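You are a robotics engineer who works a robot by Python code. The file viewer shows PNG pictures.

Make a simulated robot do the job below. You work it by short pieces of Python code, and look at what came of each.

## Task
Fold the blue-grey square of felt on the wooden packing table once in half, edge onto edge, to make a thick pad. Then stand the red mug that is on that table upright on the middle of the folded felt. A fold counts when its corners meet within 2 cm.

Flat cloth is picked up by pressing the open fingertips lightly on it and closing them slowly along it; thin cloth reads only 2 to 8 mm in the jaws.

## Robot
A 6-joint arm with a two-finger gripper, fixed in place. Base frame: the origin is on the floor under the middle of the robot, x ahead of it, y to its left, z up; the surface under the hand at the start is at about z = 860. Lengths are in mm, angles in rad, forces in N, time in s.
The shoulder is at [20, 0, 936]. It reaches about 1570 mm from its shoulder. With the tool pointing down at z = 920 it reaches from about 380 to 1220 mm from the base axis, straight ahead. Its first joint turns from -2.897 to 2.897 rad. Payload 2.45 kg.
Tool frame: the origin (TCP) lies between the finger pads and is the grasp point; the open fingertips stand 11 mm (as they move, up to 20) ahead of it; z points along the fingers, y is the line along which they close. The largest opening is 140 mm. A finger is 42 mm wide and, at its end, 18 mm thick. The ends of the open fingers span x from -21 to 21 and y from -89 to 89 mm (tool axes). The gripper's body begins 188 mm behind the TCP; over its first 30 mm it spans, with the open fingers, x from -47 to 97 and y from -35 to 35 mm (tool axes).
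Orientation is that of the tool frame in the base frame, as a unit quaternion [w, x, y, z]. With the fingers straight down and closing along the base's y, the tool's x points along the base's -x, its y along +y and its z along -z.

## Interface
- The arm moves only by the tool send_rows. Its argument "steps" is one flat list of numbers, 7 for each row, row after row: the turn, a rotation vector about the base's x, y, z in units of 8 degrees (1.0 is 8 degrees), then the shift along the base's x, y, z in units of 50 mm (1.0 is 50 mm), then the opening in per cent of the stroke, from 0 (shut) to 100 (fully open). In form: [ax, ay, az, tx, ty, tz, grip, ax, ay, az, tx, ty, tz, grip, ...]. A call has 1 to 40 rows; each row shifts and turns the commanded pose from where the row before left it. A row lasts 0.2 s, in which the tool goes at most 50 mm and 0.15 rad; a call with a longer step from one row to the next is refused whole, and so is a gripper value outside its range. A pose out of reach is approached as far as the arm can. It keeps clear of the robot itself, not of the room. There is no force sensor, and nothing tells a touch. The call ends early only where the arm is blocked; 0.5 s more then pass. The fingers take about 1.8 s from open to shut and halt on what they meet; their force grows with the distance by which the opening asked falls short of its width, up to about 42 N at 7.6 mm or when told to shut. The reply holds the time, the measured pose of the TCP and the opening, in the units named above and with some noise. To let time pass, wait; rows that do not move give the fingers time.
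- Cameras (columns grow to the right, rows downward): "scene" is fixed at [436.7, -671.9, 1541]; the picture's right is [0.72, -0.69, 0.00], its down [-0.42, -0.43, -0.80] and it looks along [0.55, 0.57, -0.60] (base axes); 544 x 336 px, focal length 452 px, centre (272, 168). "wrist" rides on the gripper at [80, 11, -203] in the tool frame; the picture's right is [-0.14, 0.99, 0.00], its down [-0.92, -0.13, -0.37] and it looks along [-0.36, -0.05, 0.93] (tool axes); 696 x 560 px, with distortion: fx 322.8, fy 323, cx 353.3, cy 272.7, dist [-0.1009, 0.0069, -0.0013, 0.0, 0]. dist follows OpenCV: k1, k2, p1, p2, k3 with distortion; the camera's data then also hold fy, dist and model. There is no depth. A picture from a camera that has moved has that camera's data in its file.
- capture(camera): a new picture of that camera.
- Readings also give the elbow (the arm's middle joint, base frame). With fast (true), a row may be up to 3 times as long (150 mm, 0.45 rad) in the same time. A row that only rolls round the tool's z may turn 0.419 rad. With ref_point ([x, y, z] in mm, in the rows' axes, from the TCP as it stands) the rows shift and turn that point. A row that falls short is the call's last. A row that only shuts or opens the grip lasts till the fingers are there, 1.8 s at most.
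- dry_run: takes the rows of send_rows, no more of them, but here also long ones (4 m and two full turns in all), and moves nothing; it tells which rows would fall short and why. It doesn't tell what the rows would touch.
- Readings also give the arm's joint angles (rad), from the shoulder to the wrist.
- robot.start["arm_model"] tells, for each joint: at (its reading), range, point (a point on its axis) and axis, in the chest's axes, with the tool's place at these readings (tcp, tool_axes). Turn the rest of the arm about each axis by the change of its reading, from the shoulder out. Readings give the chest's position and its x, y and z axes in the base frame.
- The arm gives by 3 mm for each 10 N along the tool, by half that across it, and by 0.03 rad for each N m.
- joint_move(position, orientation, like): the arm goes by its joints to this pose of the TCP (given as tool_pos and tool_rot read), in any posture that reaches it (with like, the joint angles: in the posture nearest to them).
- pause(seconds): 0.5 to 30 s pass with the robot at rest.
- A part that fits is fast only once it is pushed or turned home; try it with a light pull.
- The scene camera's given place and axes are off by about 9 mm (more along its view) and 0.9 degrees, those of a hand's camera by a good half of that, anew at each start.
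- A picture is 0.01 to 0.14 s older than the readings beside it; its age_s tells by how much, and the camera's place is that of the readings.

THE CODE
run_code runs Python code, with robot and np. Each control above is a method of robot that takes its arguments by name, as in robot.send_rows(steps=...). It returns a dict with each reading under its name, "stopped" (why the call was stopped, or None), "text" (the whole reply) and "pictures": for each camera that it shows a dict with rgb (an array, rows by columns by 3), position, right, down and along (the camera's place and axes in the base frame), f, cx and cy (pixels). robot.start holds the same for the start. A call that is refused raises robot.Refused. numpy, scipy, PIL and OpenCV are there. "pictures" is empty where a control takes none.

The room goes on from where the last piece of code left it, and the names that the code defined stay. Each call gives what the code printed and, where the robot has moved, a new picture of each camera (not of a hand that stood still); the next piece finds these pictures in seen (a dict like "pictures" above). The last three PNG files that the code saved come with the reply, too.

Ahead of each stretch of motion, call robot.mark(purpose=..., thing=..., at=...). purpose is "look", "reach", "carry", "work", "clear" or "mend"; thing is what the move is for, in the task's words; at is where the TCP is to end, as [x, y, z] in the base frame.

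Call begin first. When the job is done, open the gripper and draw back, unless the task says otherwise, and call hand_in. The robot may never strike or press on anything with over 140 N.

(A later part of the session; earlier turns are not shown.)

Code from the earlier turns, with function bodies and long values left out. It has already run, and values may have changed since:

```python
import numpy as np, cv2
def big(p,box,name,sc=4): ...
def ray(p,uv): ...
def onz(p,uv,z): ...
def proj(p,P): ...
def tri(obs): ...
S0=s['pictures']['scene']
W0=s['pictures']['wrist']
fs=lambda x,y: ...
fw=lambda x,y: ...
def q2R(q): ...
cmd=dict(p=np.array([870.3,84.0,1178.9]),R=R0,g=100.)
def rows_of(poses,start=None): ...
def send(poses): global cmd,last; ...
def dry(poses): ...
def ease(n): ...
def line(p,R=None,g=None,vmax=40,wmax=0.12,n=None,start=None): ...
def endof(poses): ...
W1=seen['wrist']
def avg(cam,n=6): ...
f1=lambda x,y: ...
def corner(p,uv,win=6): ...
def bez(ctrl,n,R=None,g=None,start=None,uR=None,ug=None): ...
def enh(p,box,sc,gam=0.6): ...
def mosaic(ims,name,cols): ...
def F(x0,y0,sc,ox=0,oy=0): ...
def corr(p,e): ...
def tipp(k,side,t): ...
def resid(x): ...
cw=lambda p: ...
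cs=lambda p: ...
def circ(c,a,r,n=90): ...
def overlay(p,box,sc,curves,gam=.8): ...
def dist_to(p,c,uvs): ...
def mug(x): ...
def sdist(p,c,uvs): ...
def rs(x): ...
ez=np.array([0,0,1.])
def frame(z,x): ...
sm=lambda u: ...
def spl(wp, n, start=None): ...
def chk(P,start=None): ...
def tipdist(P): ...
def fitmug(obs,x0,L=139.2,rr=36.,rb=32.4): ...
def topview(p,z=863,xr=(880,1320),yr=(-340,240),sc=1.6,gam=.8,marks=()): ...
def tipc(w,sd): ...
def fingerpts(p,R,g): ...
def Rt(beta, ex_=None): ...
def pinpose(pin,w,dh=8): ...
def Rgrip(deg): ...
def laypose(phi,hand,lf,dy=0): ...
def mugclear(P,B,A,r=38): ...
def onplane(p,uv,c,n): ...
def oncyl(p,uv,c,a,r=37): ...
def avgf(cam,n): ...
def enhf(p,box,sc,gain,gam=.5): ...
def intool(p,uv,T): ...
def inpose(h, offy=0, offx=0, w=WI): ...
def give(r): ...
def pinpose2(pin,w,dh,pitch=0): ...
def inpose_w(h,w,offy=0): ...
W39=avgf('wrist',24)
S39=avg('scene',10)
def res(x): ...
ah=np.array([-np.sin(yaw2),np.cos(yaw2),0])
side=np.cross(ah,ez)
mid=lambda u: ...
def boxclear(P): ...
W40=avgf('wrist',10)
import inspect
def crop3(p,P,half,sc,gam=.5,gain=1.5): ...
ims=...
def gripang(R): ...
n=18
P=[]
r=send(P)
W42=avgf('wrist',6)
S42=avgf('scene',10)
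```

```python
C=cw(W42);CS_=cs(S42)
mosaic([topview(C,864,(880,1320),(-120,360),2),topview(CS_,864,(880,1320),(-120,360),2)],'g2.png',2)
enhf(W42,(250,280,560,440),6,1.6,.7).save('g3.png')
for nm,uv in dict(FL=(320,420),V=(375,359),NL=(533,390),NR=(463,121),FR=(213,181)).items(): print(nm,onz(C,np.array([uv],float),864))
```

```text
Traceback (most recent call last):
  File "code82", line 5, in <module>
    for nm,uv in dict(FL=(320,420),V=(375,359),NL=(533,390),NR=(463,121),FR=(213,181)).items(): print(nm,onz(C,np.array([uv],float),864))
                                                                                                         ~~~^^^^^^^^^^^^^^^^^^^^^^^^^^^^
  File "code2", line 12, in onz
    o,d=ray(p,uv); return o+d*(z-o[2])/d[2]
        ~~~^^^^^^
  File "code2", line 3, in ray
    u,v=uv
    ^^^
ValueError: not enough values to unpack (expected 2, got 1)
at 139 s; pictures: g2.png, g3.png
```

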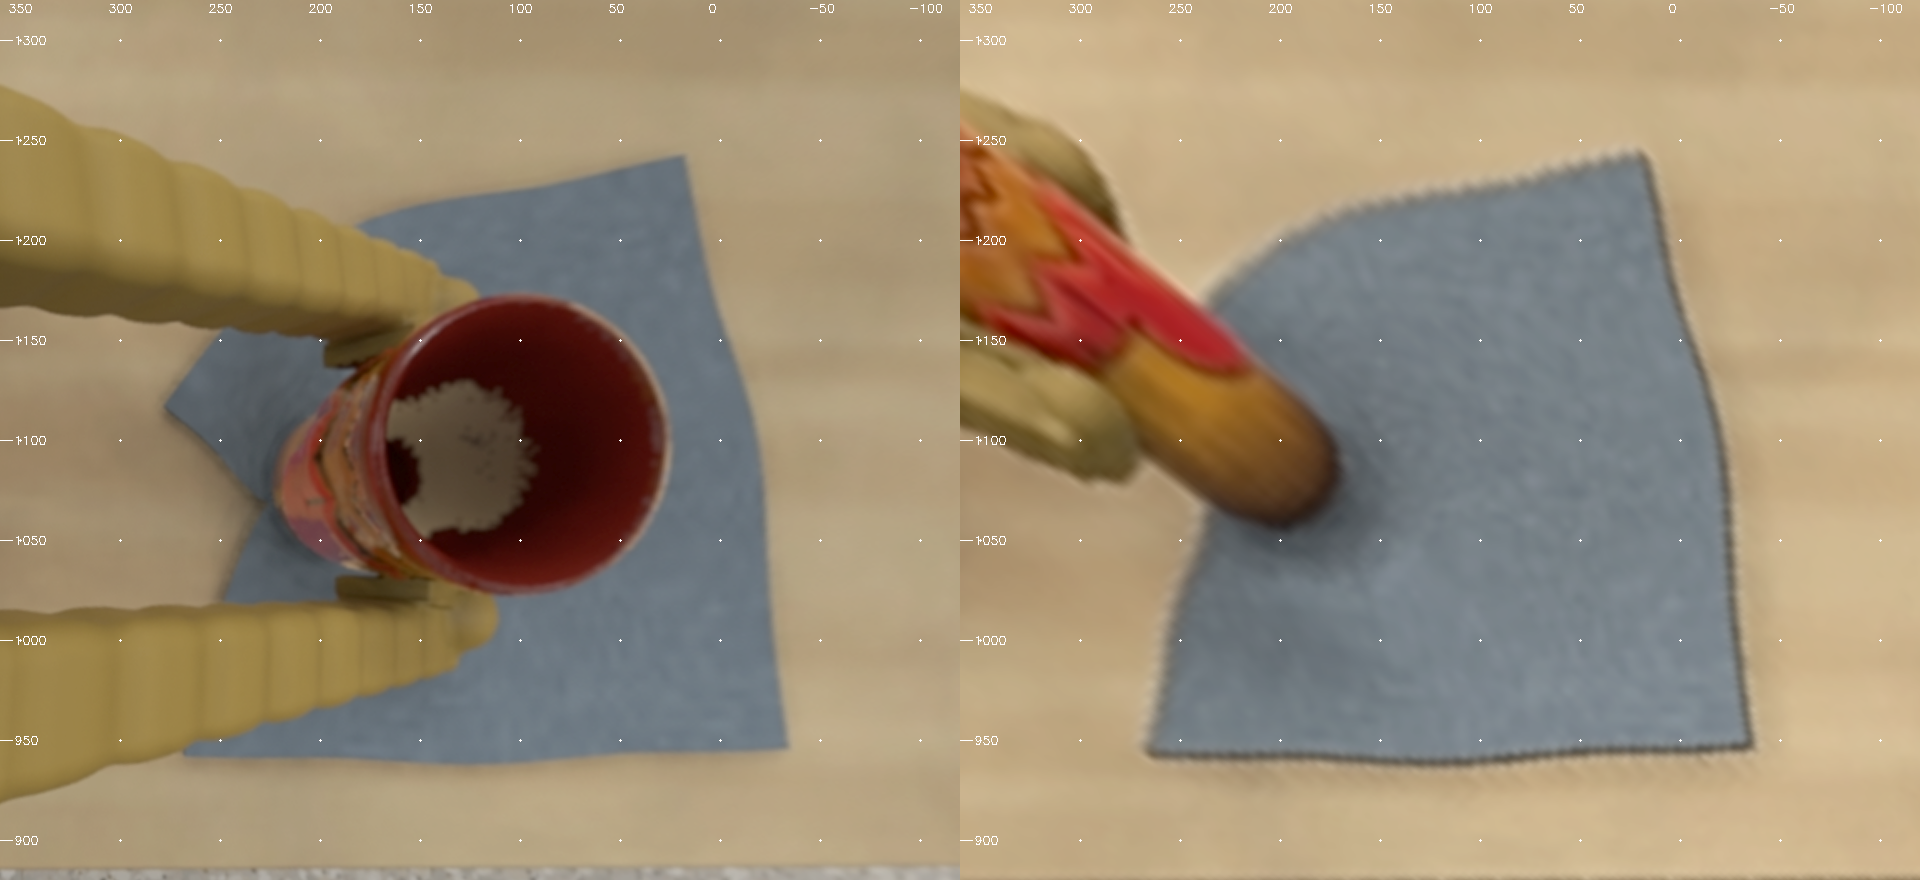

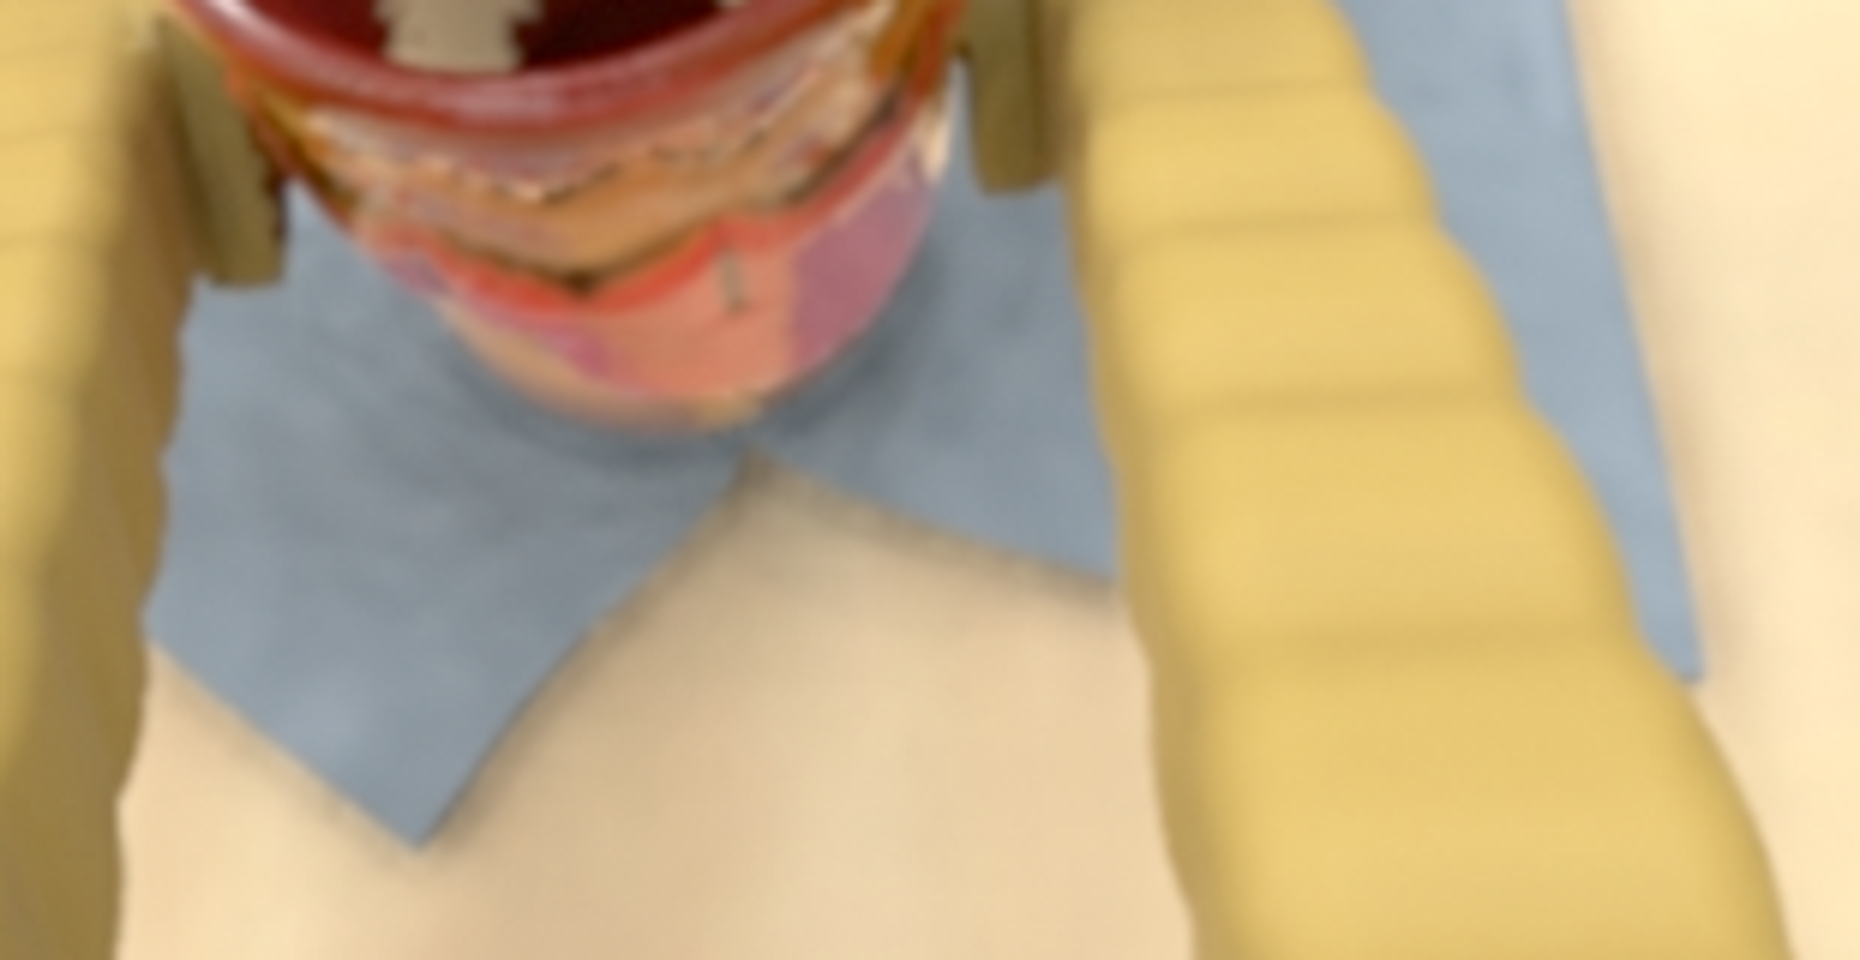

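```python
p0=cmd['p'].copy();pg=np.array([1078.5,189.5,947.])
P=[(p0,cmd['R'],100)]
c1=dict(p=p0,R=cmd['R'],g=100)
n=21
for u in ease(n):
    P.append((p0+(pg-p0)*u+ez*32*np.sin(np.pi*u),Rgrip(44.7-106.7*u),100-15*sm((u-0.75)/0.25) if u>0.75 else 100))
chk(P);print(mugclear(P,np.array([1078.5,189.5,871]),ez).round())
R_=P[-1][1];print('cam low',(pg+R_.apply([[97,0,-188],[110,11,-203],[110,11,-230]])))
r=robot.dry_run(steps=rows_of(P)[0]);print(r['text'])
```

```text
rows 22 max mm 4.8 max rad 0.139
[24. 24. 23. 22. 20. 19. 20. 20. 21. 22. 23. 23. 22. 22. 22. 22. 21. 20.
 19. 19. 19. 19.]
cam low [[1089.6  -21.7  949.6]
 [1079.6  -41.6  945.2]
 [1080.8  -65.4  957.9]]
every row is in reach
at 139 s; pictures: scene, wrist
```

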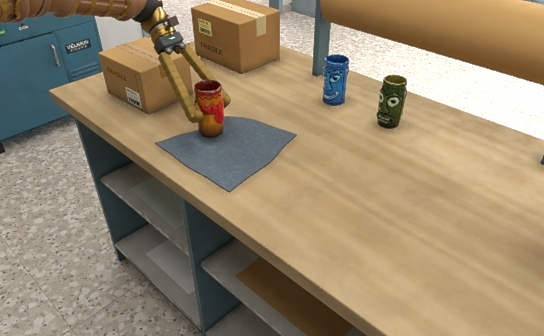

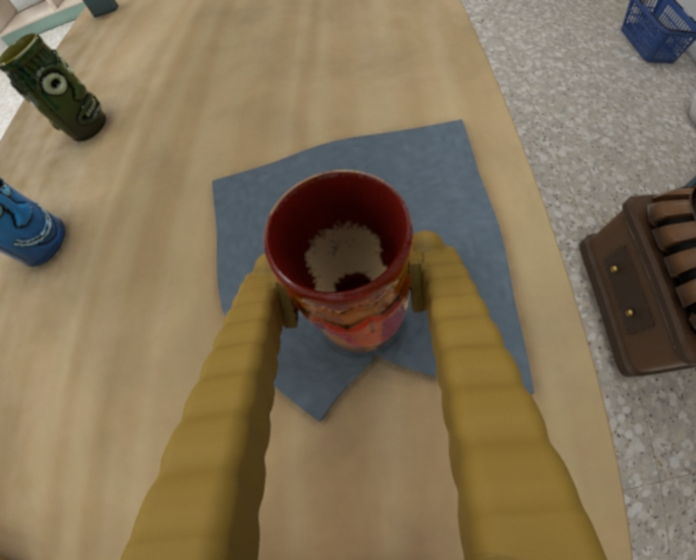

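```python
robot.mark(purpose='mend',thing='red mug',at=[1078.5,189.5,947.])
r=send(P[:1])
W43=avgf('wrist',6);S43=avgf('scene',10)
mosaic([enh(S43,(150,60,330,200),5,.7),enh(W43,(120,100,570,450),2,.7)],'g4.png',2)
```

```text
t 140.0 pos [1078.3, 190.4, 946.3] cmd [1078.6  190.2  946.9] rot err deg [ 0.1  0.1 -0.1] w 139.9 stopped None
at 140 s; pictures: scene, wrist, g4.png
```

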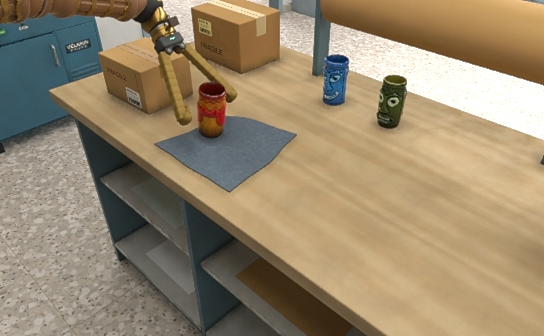

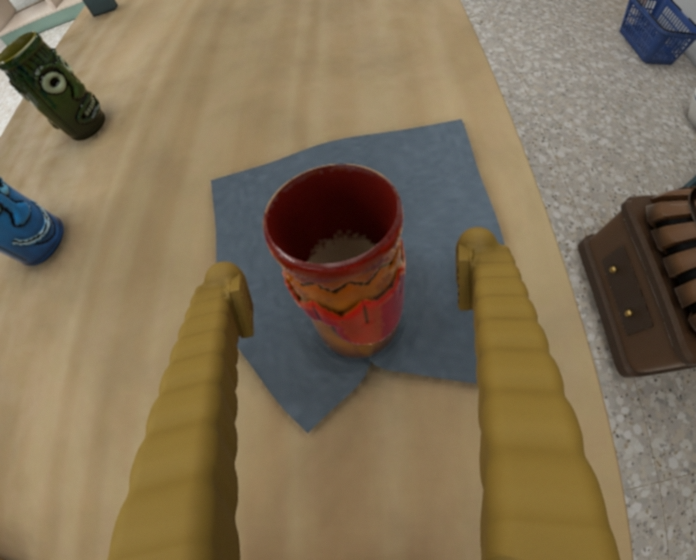

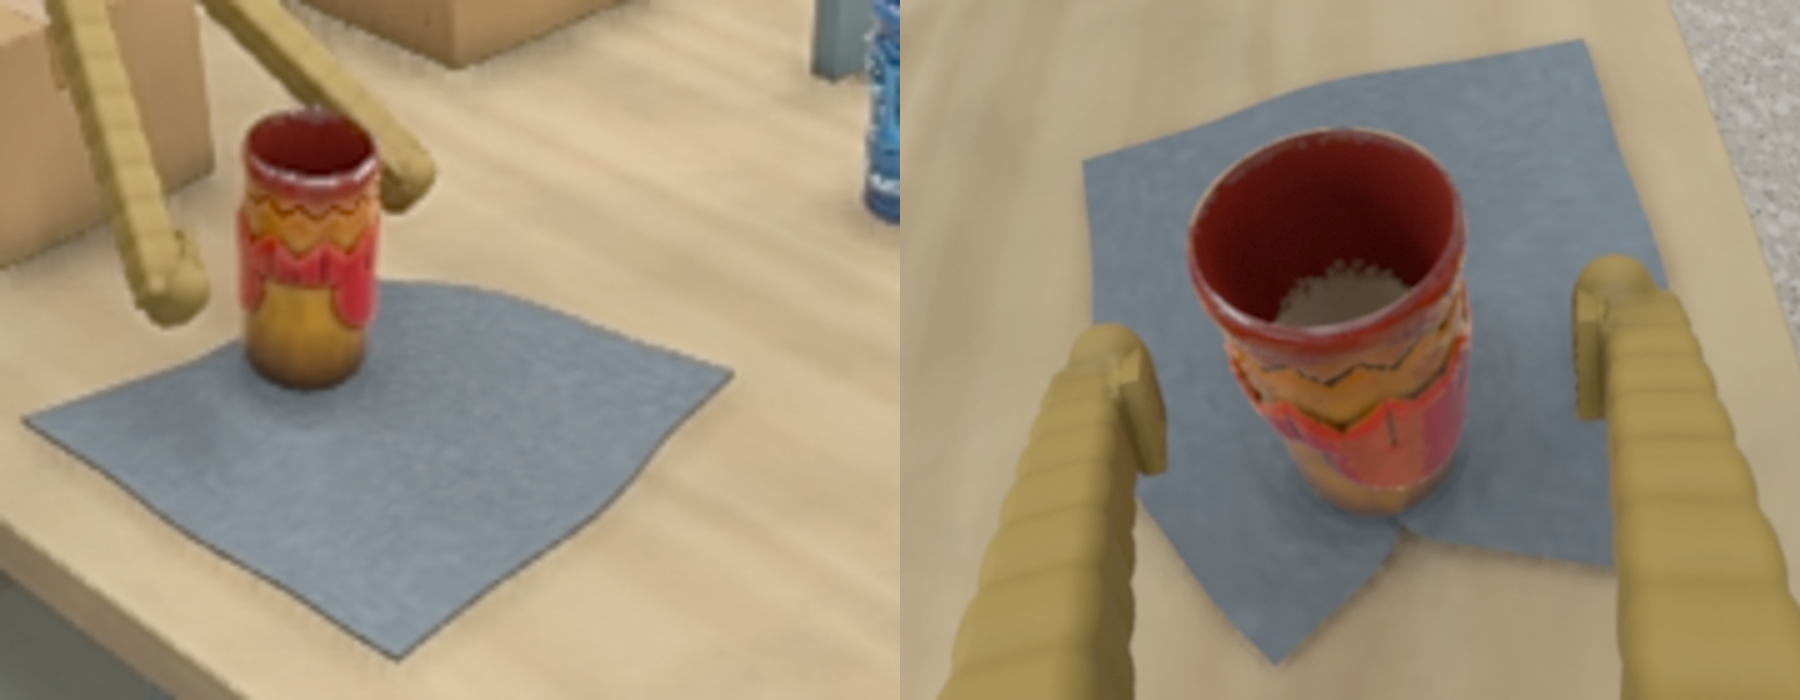

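```python
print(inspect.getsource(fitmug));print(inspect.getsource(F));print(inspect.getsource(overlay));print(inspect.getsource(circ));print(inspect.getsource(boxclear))
fw=lambda u,v:((u-900)/2+120-0.25,v/2+100-0.25)
fs=lambda u,v:(u/5+150-0.4,v/5+60-0.4)
rimw=[fw(*x) for x in [(1345,128),(1420,146),(1464,212),(1440,296),(1370,332),(1300,340),(1230,317),(1190,250),(1212,186),(1275,141)]]
rims=[fs(*x) for x in [(310,109),(360,122),(378,148),(360,180),(310,192),(262,180),(244,150),(262,120)]]
bases=[fs(*x) for x in [(250,364),(275,383),(305,390),(340,382),(362,362)]]
basew=[fw(*x) for x in [(1320,494),(1350,512),(1385,517),(1420,508)]]
out=fitmug([(cw(W43),'rim',rimw,1),(cs(S43),'rim',rims,1),(cs(S43),'base',bases,1),(cw(W43),'base',basew,.3)],[1078,190,870,0,-0.1])
print(out)
```

```text
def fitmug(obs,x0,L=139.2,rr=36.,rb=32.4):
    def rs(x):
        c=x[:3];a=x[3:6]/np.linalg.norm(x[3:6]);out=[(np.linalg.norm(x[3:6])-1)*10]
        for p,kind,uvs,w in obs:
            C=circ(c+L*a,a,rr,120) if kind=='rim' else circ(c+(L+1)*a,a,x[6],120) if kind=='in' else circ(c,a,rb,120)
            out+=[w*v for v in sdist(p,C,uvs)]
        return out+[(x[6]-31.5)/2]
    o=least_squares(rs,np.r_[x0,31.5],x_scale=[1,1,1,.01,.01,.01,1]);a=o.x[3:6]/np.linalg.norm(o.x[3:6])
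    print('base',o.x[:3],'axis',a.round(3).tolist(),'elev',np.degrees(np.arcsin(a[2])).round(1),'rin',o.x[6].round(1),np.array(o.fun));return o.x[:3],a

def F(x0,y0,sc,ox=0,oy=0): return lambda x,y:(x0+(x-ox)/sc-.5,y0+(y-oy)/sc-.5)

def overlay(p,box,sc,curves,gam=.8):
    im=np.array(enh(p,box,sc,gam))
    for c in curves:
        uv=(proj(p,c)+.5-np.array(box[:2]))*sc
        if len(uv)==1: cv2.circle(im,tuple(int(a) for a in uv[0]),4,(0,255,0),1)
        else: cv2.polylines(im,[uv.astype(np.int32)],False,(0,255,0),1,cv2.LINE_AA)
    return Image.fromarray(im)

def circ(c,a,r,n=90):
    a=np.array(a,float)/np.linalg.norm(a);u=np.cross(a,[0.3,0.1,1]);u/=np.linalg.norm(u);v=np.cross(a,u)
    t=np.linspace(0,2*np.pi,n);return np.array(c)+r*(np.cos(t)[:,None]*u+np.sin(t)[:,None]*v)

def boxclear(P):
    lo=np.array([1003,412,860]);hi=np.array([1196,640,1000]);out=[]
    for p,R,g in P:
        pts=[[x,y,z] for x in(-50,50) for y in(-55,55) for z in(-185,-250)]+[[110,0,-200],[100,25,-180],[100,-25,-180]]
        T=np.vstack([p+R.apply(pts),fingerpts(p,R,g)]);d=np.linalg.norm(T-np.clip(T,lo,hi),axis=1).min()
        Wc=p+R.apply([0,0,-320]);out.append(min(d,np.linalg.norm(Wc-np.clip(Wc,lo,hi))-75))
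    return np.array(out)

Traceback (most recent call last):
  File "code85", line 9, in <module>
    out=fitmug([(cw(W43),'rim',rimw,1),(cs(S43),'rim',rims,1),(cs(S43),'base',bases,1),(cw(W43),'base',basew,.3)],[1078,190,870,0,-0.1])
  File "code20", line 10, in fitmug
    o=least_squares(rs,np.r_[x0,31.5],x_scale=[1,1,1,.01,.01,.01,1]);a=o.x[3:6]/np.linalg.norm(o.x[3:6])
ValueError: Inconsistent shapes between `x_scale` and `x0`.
at 140 s; pictures: none, as the robot has not moved
```

```python
B,A=fitmug([(cw(W43),'rim',rimw,1),(cs(S43),'rim',rims,1),(cs(S43),'base',bases,1),(cw(W43),'base',basew,.3)],[1078,190,870,0,-0.1,1])
print(B+76*A, 'lean y',np.degrees(np.arctan2(A@ah,A[2])),'lean x',np.degrees(np.arctan2(A@side,A[2])))
```

```text
base [1084.1  198.7  867.6] axis [-0.024, -0.162, 0.987] elev 80.6 rin 31.5 [ 0.   0.5  0.6 -2.4  1.8 -0.1 -0.  -0.3 -1.  -0.2  0.3  0.4  0.8  0.6
  0.4  0.1 -0.3 -1.7 -0.3 -0.3 -1.  -0.8 -0.9 -0.2 -0.9 -0.4  0.4  1.5
  0. ]
[1082.3  186.5  942.6] lean y -9.21741515610844 lean x -1.8910615568161022
at 140 s; pictures: none, as the robot has not moved
```

```python
p0=cmd['p'].copy();pg=B+76*A
P=[]
for u in ease(22):
    P.append((p0+(pg-p0)*u+ez*28*np.sin(np.pi*u),Rgrip(44.7-114.7*u),100-18*sm((u-0.7)/0.3) if u>0.7 else 100))
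chk(P);print(mugclear(P,B,A).round())
R_=P[-1][1];print('cam low',(pg+R_.apply([[97,0,-188],[110,11,-203],[110,11,-230]])))
t=robot.dry_run(steps=rows_of(P)[0])['text'];print(t)
if 'every row is in reach' in t:
    robot.mark(purpose='mend',thing='red mug',at=[float(v) for v in pg])
    r=send(P)
```

```text
rows 22 max mm 4.3 max rad 0.142
[26. 26. 25. 25. 24. 22. 21. 21. 21. 21. 22. 21. 20. 19. 18. 17. 17. 16.
 16. 16. 16. 16.]
cam low [[1093.3  -23.1  915.7]
 [1083.2  -42.2  908.6]
 [1084.6  -67.5  917.9]]
every row is in reach
t 144.7 pos [1082.1, 186.9, 942.5] cmd [1082.3  186.5  942.6] rot err deg [ 0.  -0.  -0.3] w 114.8 stopped None
at 145 s; pictures: scene, wrist
```

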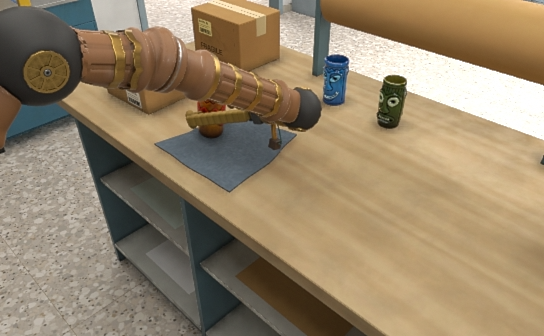

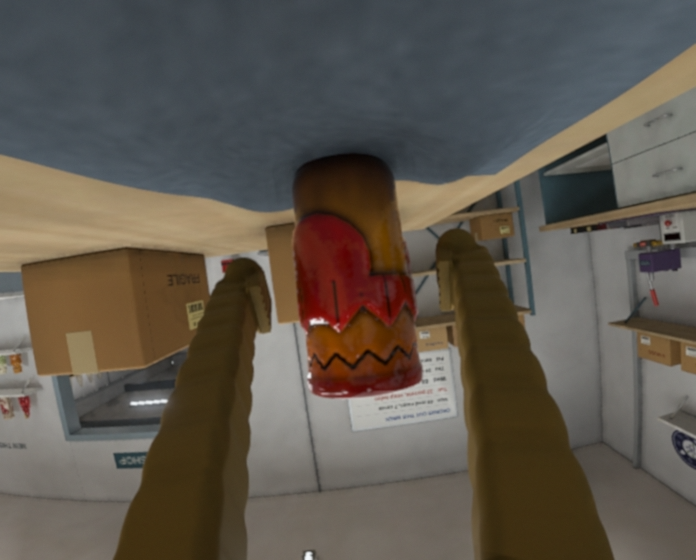

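```python
rel=-70+9.2
def mugpose(Bc,psi,g=0,h=76):
    a=np.radians(psi);return (np.array(Bc,float)+h*(np.sin(a)*ah+np.cos(a)*ez),Rgrip(psi+rel),g)
robot.mark(purpose='mend',thing='red mug',at=[float(v) for v in mugpose((1090,50,1120),68)[0]])
r=send([(cmd['p'],cmd['R'],0)])
P=[]
off=cmd['p']-mugpose(B,-9.2)[0]
for u in ease(18):
    al=np.pi/2*u
    Bc=np.array([B[0]+(1090-B[0])*u,50+(B[1]-50)*np.cos(al),B[2]+(1120-B[2])*np.sin(al)])
    p,R,g=mugpose(Bc,-9.2+77.2*u);P.append((p+off*(1-u),R,g))
chk(P);print(boxclear(P).round())
t=robot.dry_run(steps=rows_of(P)[0])['text'];print(t)
if 'every row is in reach' in t and 70<r['width']<82:
    r=send(P)
    S44=avgf('scene',10);enh(S44,(110,0,370,220),5,.7).save('g5.png')
```

```text
t 146.5 pos [1082.3, 187.2, 942.9] cmd [1082.3  186.5  942.6] rot err deg [-0.1 -0.  -0.1] w 75.0 stopped None
rows 18 max mm 26.3 max rad 0.117
[210. 208. 205. 201. 198. 200. 206. 217. 231. 247. 261. 275. 286. 296.
 303. 309. 312. 313.]
every row is in reach
t 150.5 pos [1085.9, 119.3, 1148.1] cmd [1086.3  120.4 1148.5] rot err deg [ 0.1 -0.2  0.2] w 74.8 stopped None
at 151 s; pictures: scene, wrist, g5.png
```

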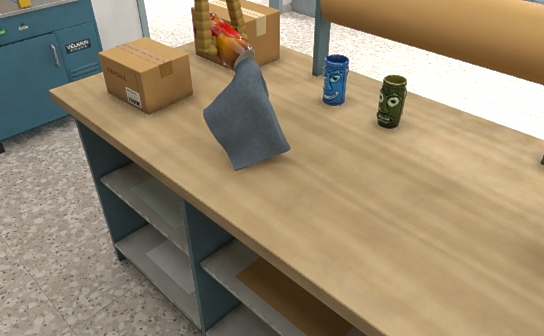

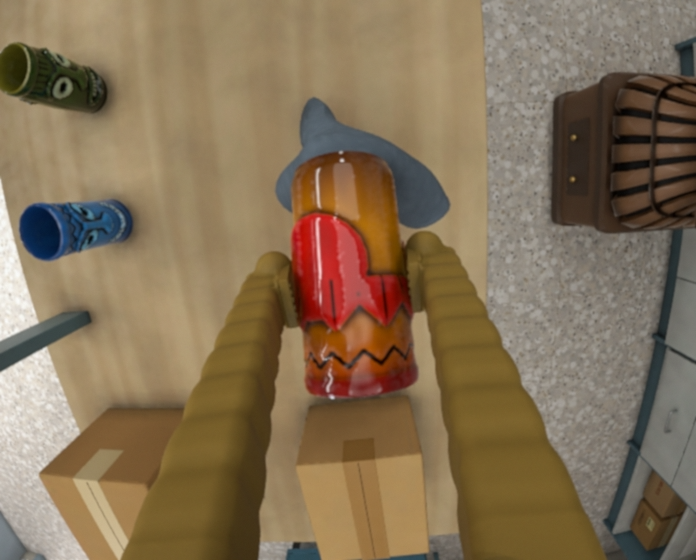

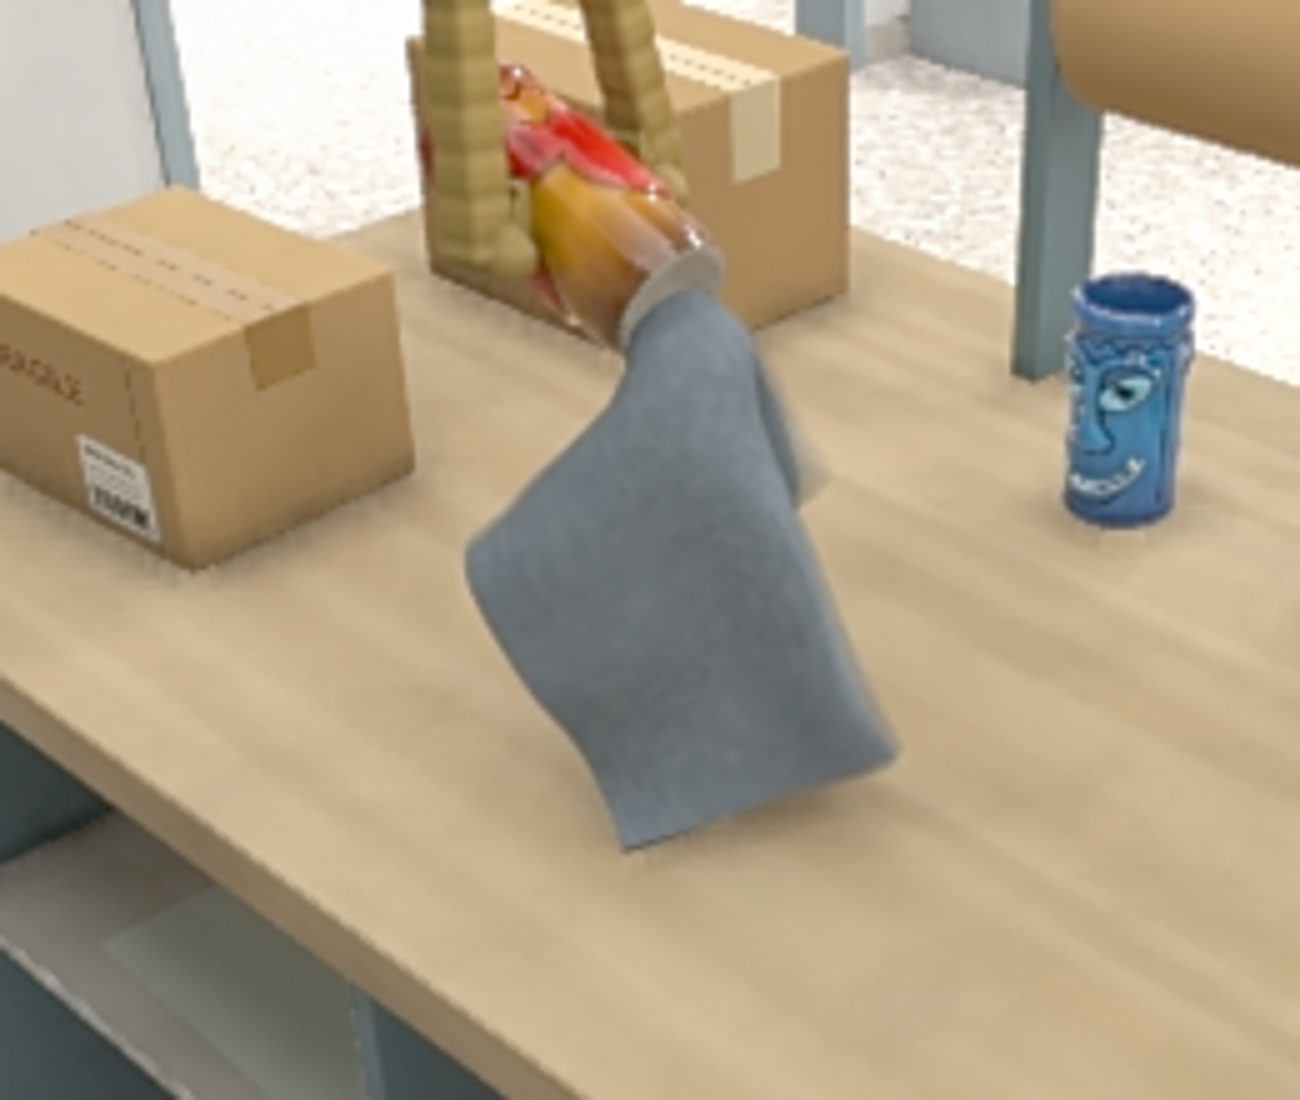

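```python
W44=avgf('wrist',8);S44=avgf('scene',12)
mosaic([enhf(S44,(180,10,320,190),6,1.3,.8),enhf(W44,(250,70,470,270),5,1.6,.8)],'g6.png',2)
fs=F(110,0,5)
for z in(863,875,890): print(z,onz(cs(S44),fs(627,850),z),onz(cs(S44),fs(897,755),z))
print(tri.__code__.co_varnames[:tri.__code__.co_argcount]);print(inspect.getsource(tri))
```

```text
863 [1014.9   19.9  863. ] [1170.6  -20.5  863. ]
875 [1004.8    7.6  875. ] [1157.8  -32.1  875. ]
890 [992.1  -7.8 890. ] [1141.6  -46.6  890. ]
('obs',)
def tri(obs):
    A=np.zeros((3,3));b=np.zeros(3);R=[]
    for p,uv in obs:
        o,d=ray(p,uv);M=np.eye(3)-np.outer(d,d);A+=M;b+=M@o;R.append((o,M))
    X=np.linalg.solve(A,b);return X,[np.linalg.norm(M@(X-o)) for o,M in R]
at 152 s; pictures: none, as the robot has not moved
```

View /workdir/runs/start0/g6.png

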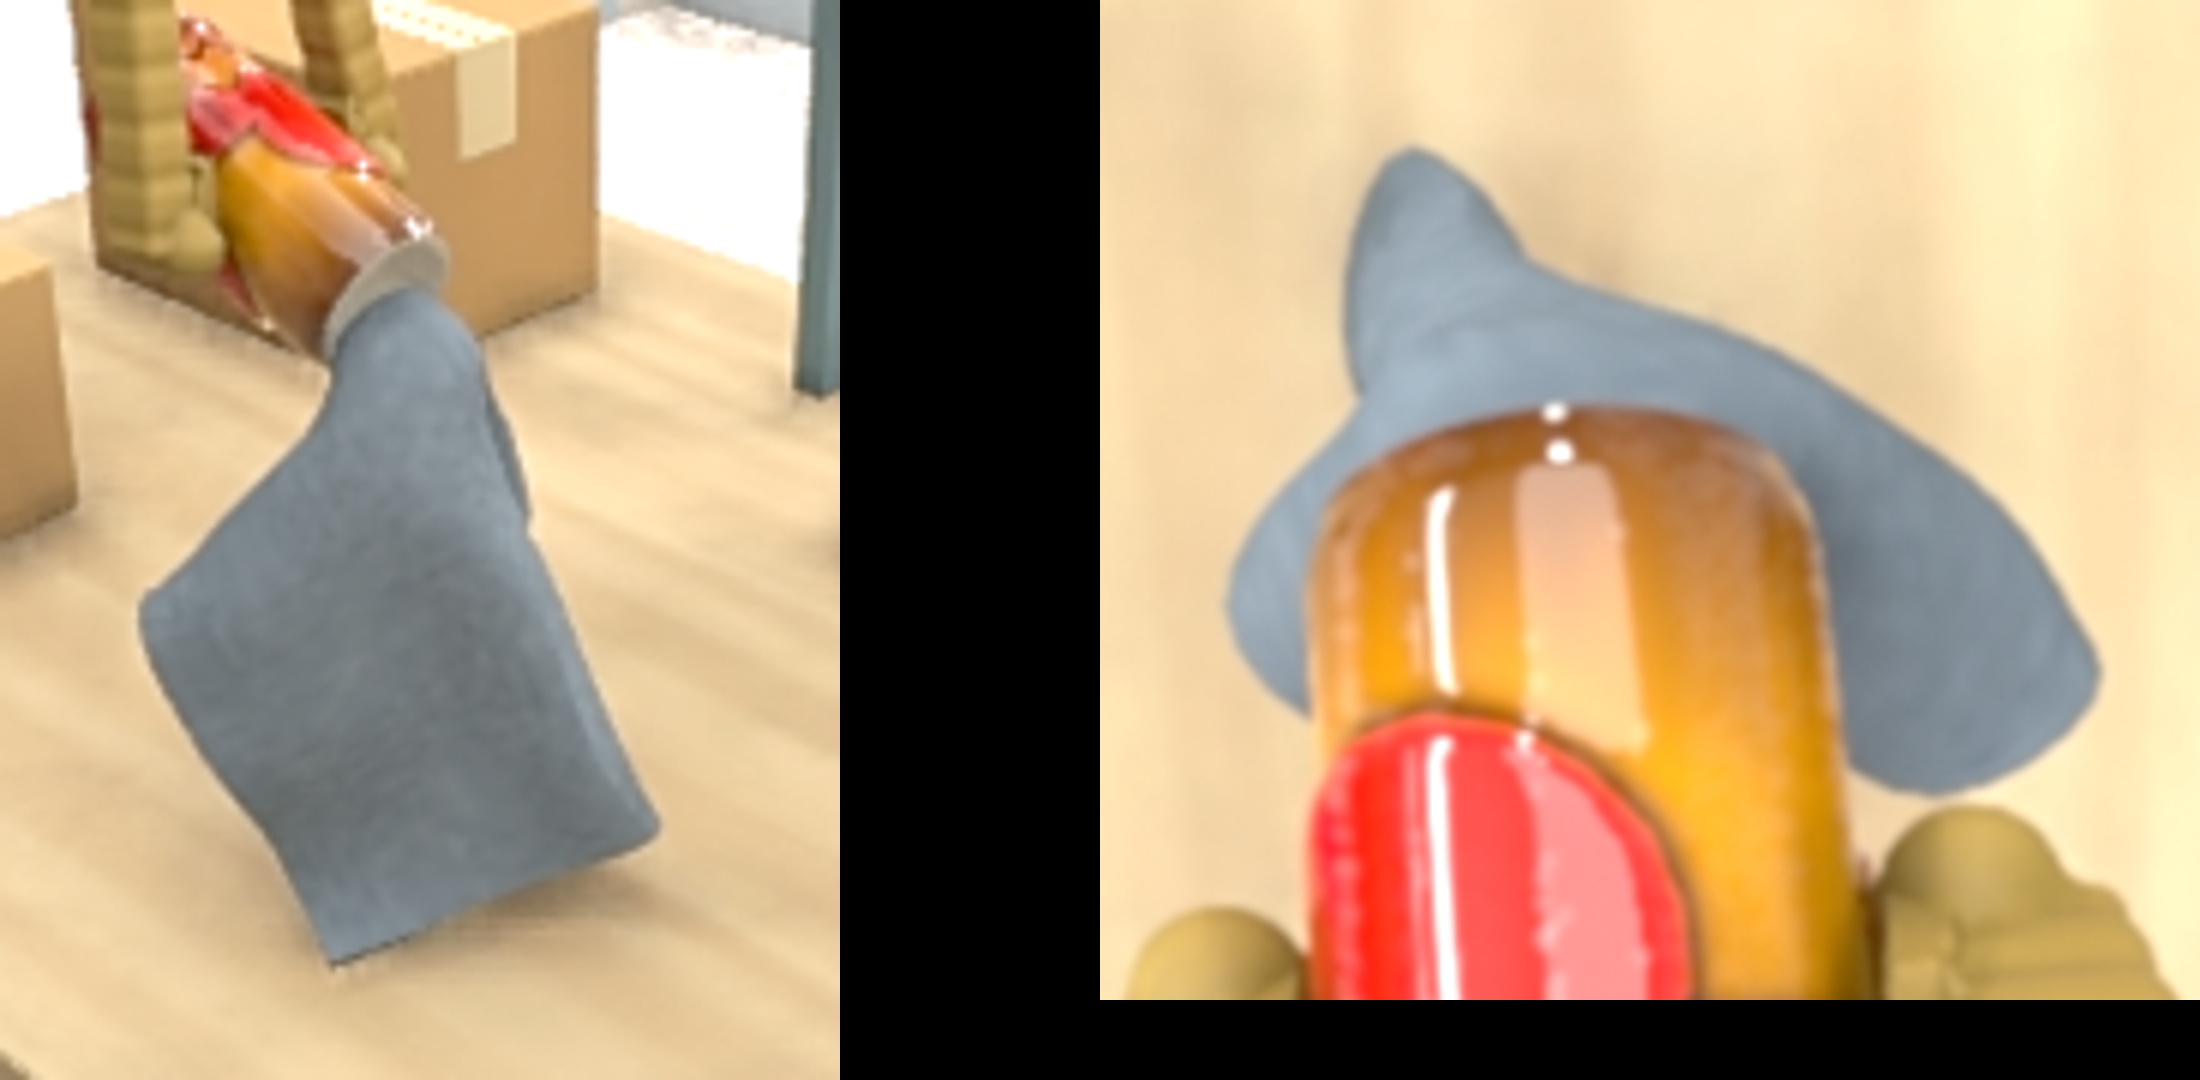

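```python
fs=F(180,10,6);fw=F(250,70,5,1100)
CS_,C=cs(S44),cw(W44)
for nm,a,b in [('ridge',(660,825),(1415,150)),('near ridge',(142,610),(2100,670)),('far bulge',(530,520),(1228,605))]:
    print(nm,tri([(CS_,fs(*a)),(C,fw(*b))]))
print('NR in wrist',proj(C,np.array([[1015,20,863.]])))
for z in (880,900,950,1000): print(z,onz(C,fw(1360,400),z),onz(C,fw(1525,260),z))
print('T in scene',proj(CS_,np.array([[1090,50,1120.],[1090,62,1090]])),fs(400,290))
```

```text
ridge (array([1127.7,  -57.2,  911.7]), [np.float64(2.843196178093095), np.float64(2.8431961780931627)])
near ridge (array([ 984.1,   84.3, 1017.2]), [np.float64(0.18970009118814118), np.float64(0.18970009118803188)])
far bulge (array([1167.3,   55.3,  997.1]), [np.float64(1.4585718174732318), np.float64(1.458571817473303)])
NR in wrist [[398.2 156.4]]
880 [1151.2    0.7  880. ] [1101.6  -32.2  880. ]
900 [1148.     3.4  900. ] [1100.5  -28.1  900. ]
950 [1140.1   10.2  950. ] [1097.8  -17.8  950. ]
1000 [1132.1   17.  1000. ] [1095.2   -7.6 1000. ]
T in scene [[244.6  60.7]
 [241.7  71.2]] (246.16666666666669, 57.833333333333336)
at 152 s; pictures: none, as the robot has not moved
```

```python
from scipy.interpolate import CubicSpline
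def mugpath(keys,n,g=0):
    K=np.array(keys,float);T=K[:,0]
    Z=CubicSpline(T,K[:,1:],bc_type='clamped')(np.arange(1,n+1)/n)
    return [mugpose(z[:3],z[3],g) for z in Z],Z
P,Z=mugpath([[0,1090,50,1120,68],[.22,1074,25,1160,72],[.45,1080,-55,1112,88],[.72,1106,-195,1028,118],[1,1118,-280,1004,135]],27)
chk(P);print(Z.round()[::2])
print('rim low',[round(z[2]+139*np.cos(np.radians(z[3]))-36*abs(np.sin(np.radians(z[3])))) for z in Z][-10:])
t=robot.dry_run(steps=rows_of(P)[0])['text'];print(t)
if 'every row is in reach' in t:
    robot.mark(purpose='mend',thing='felt',at=[float(v) for v in P[-1][0]])
    r=send(P)
    S45=avgf('scene',10);W45=avgf('wrist',6);enh(S45,(200,80,460,280),5,.7).save('g7.png')
```

```text
rows 27 max mm 27.7 max rad 0.075
[[1089.   49. 1123.   68.]
 [1083.   44. 1138.   69.]
 [1076.   32. 1156.   71.]
 [1072.   15. 1160.   74.]
 [1073.   -8. 1149.   78.]
 [1077.  -36. 1127.   84.]
 [1083.  -70. 1101.   91.]
 [1090. -108. 1075.   99.]
 [1098. -148. 1051.  108.]
 [1105. -187. 1032.  116.]
 [1110. -223. 1018.  124.]
 [1115. -252. 1009.  130.]
 [1117. -273. 1005.  134.]
 [1118. -280. 1004.  135.]]
rim low [955, 938, 923, 911, 901, 893, 887, 883, 881, 880]
every row is in reach
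t 158.0 pos [1112.7, -224.5, 949.7] cmd [1115.2 -226.3  950.3] rot err deg [-0.3  0.   0.1] w 74.8 stopped None
at 159 s; pictures: scene, wrist, g7.png
```

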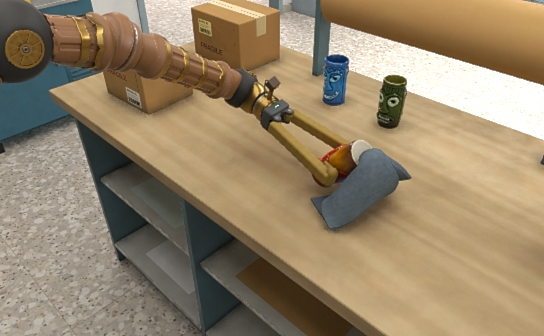

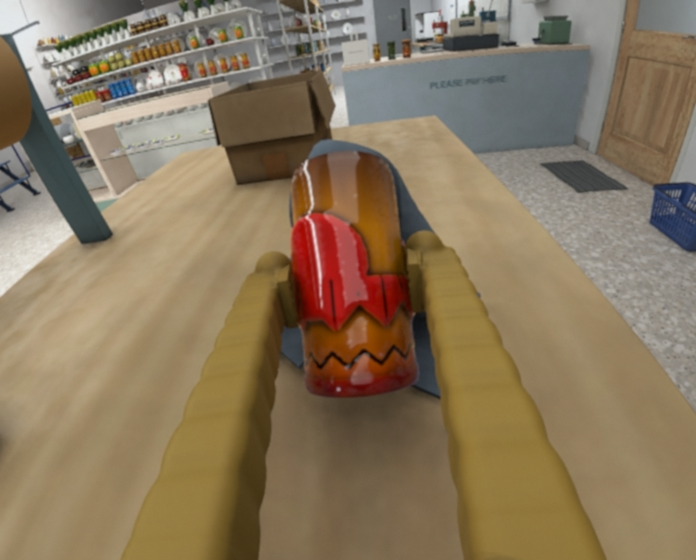

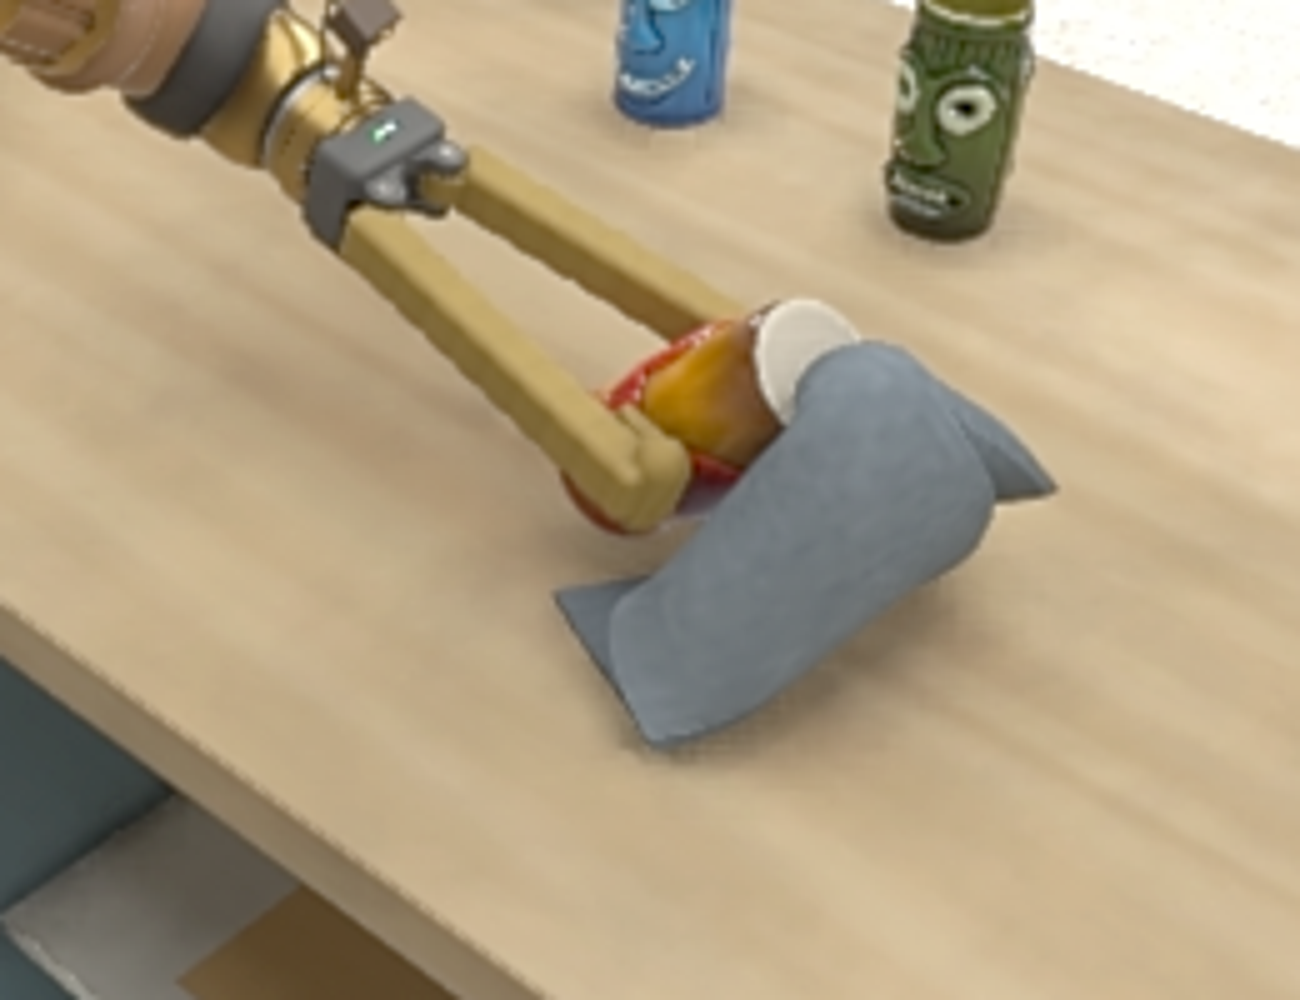

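```python
CS_,C=cs(S45),cw(W45);fs=F(200,80,5)
for nm,a in [('NR',(556,595)),('nearfold',(660,745))]: print(nm,onz(CS_,fs(*a),864))
for z in (864,900,930,960): print('FL?',z,onz(CS_,fs(1057,490),z))
for nm,a in [('box l',(237,183)),('box r',(305,178)),('felt a',(283,352)),('felt b',(302,368)),('felt c',(416,390)),('felt d',(440,398)),('table corner',(435,116))]: print(nm,onz(C,a,863))
mosaic([enhf(W45,(230,120,520,430),4,1.8,.7),enhf(S45,(295,125,425,245),9,1.3,.9)],'g8.png',2)
```

```text
NR [1061.8 -189.4  864. ]
nearfold [1018.2 -284.8  864. ]
FL? 864 [1291.8 -313.7  864. ]
FL? 900 [1246.6 -333.1  900. ]
FL? 930 [1209.  -349.3  930. ]
FL? 960 [1171.4 -365.4  960. ]
box l [1375.1 -699.3  863. ]
box r [1224.8 -673.   863. ]
felt a [1187.  -241.9  863. ]
felt b [1167.2 -223.4  863. ]
felt c [1076.5 -195.8  863. ]
felt d [1060.2 -187.6  863. ]
table corner [  891.  -1073.2   863. ]
at 159 s; pictures: none, as the robot has not moved
```

View /workdir/runs/start0/g8.png

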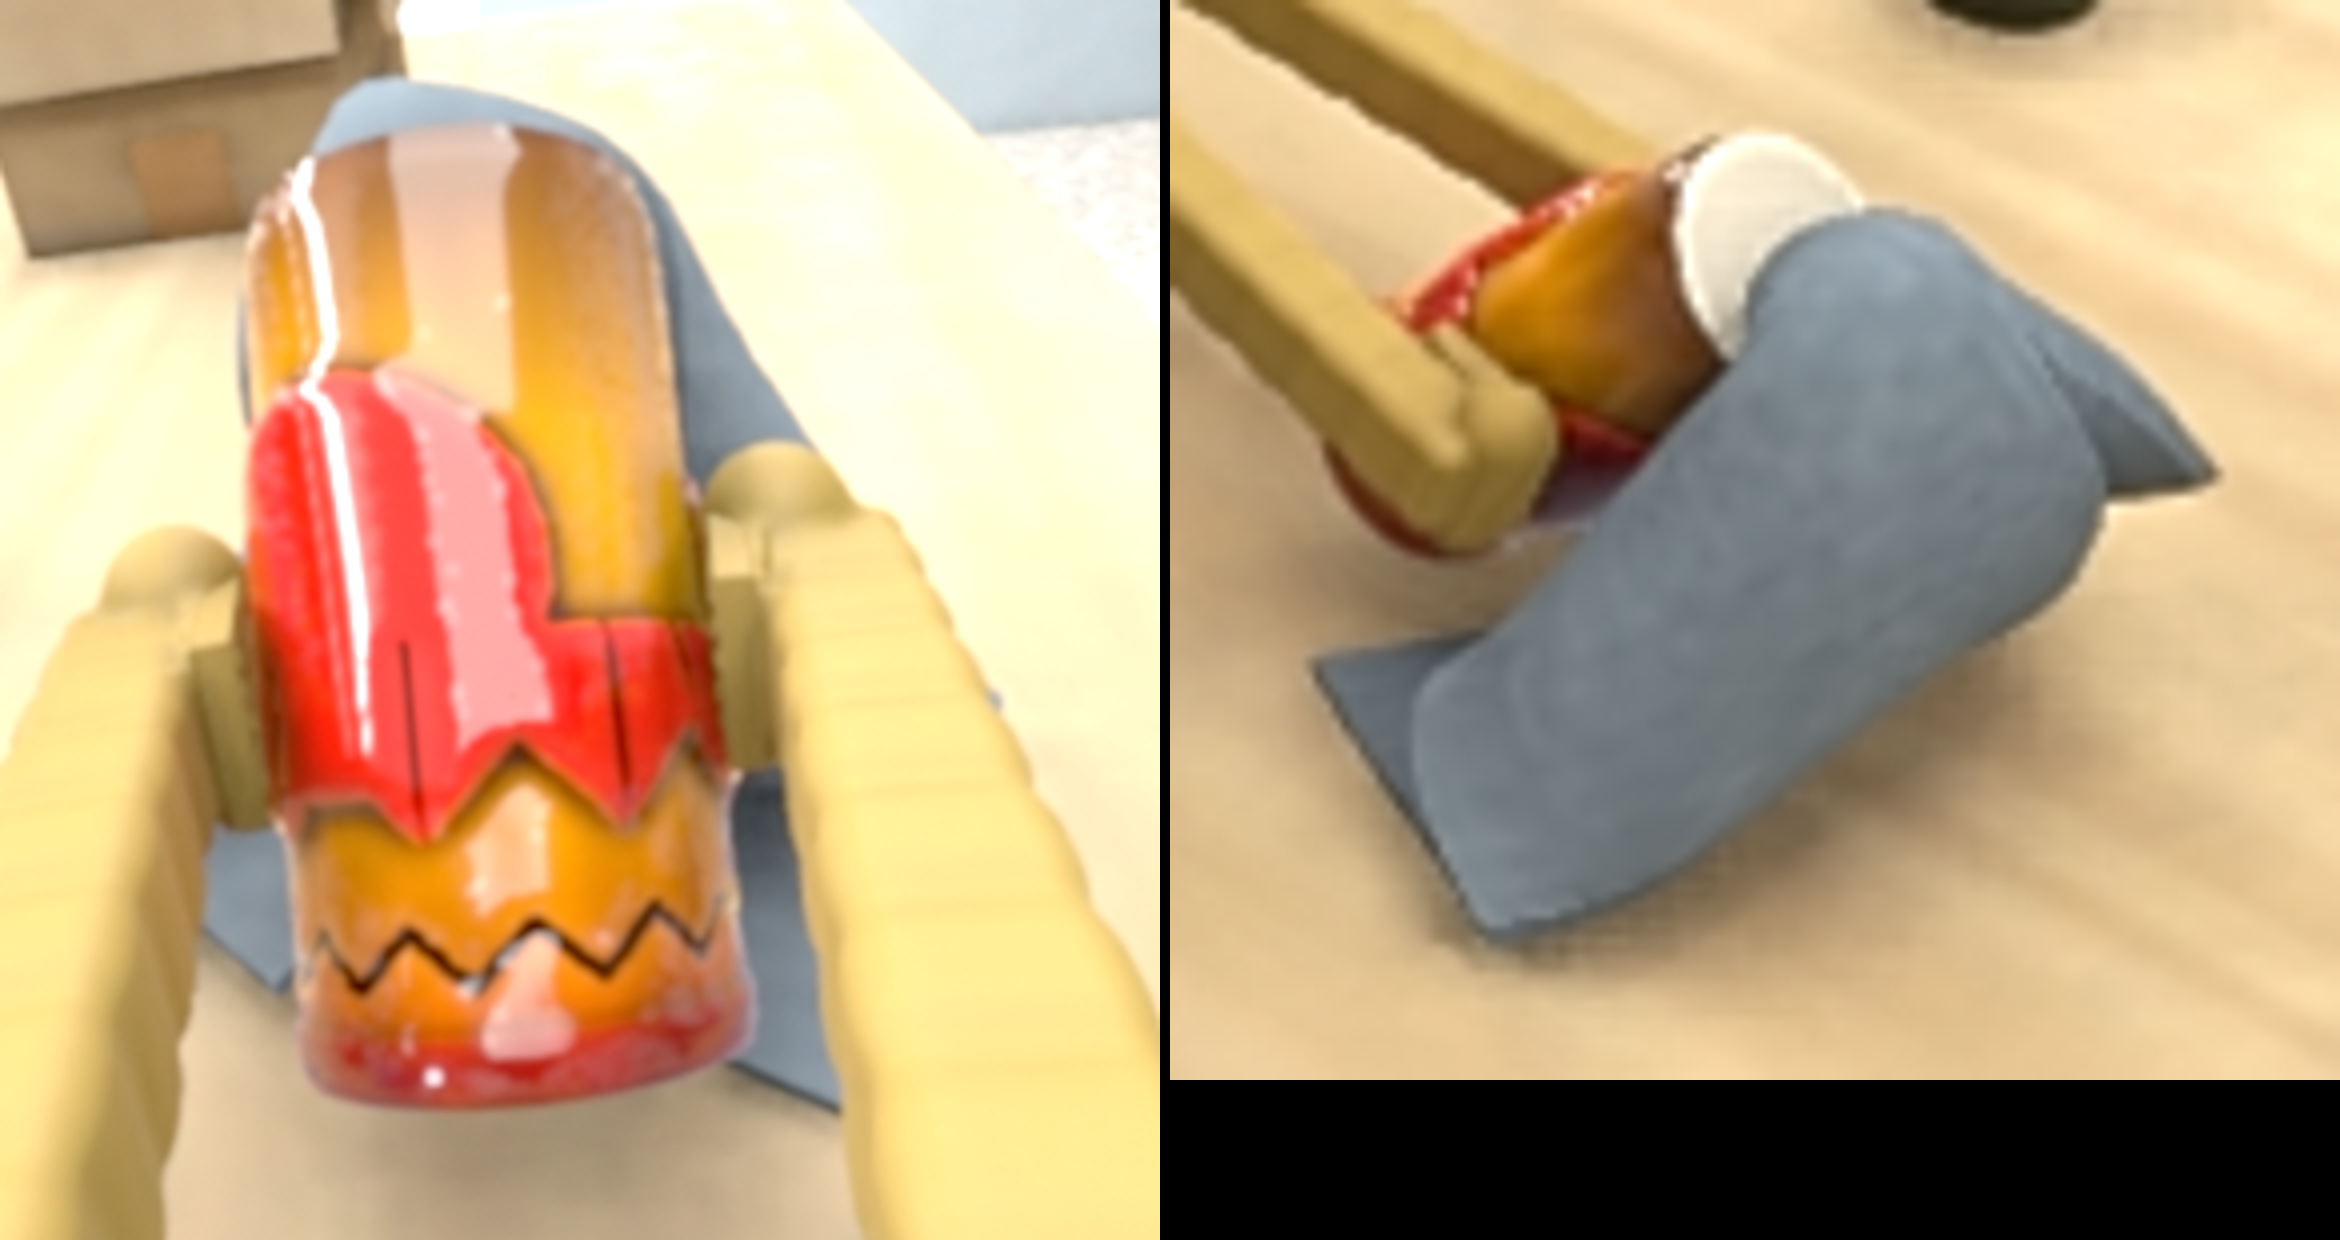

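```python
P,Z=mugpath([[0,1118,-280,1004,135],[.5,1098,-378,975,115],[1,1076,-455,928,94]],14)
chk(P)
t=robot.dry_run(steps=rows_of(P)[0])['text'];print(t)
if 'every row is in reach' in t:
    robot.mark(purpose='mend',thing='felt',at=[float(v) for v in P[-1][0]])
    r=send(P);print(give(r))
    S46=avgf('scene',10);W46=avgf('wrist',6)
    mosaic([enhf(S46,(300,140,480,290),6,1.3,.9),enhf(W46,(150,100,570,520),2,1.6,.7)],'g9.png',2)
```

```text
rows 14 max mm 17.4 max rad 0.077
every row is in reach
t 161.9 pos [1070.9, -379.8, 922.9] cmd [1072.  -379.3  922.7] rot err deg [-0.2  0.2 -0.2] w 74.8 stopped None
-0.07835704836312223
at 162 s; pictures: scene, wrist
```

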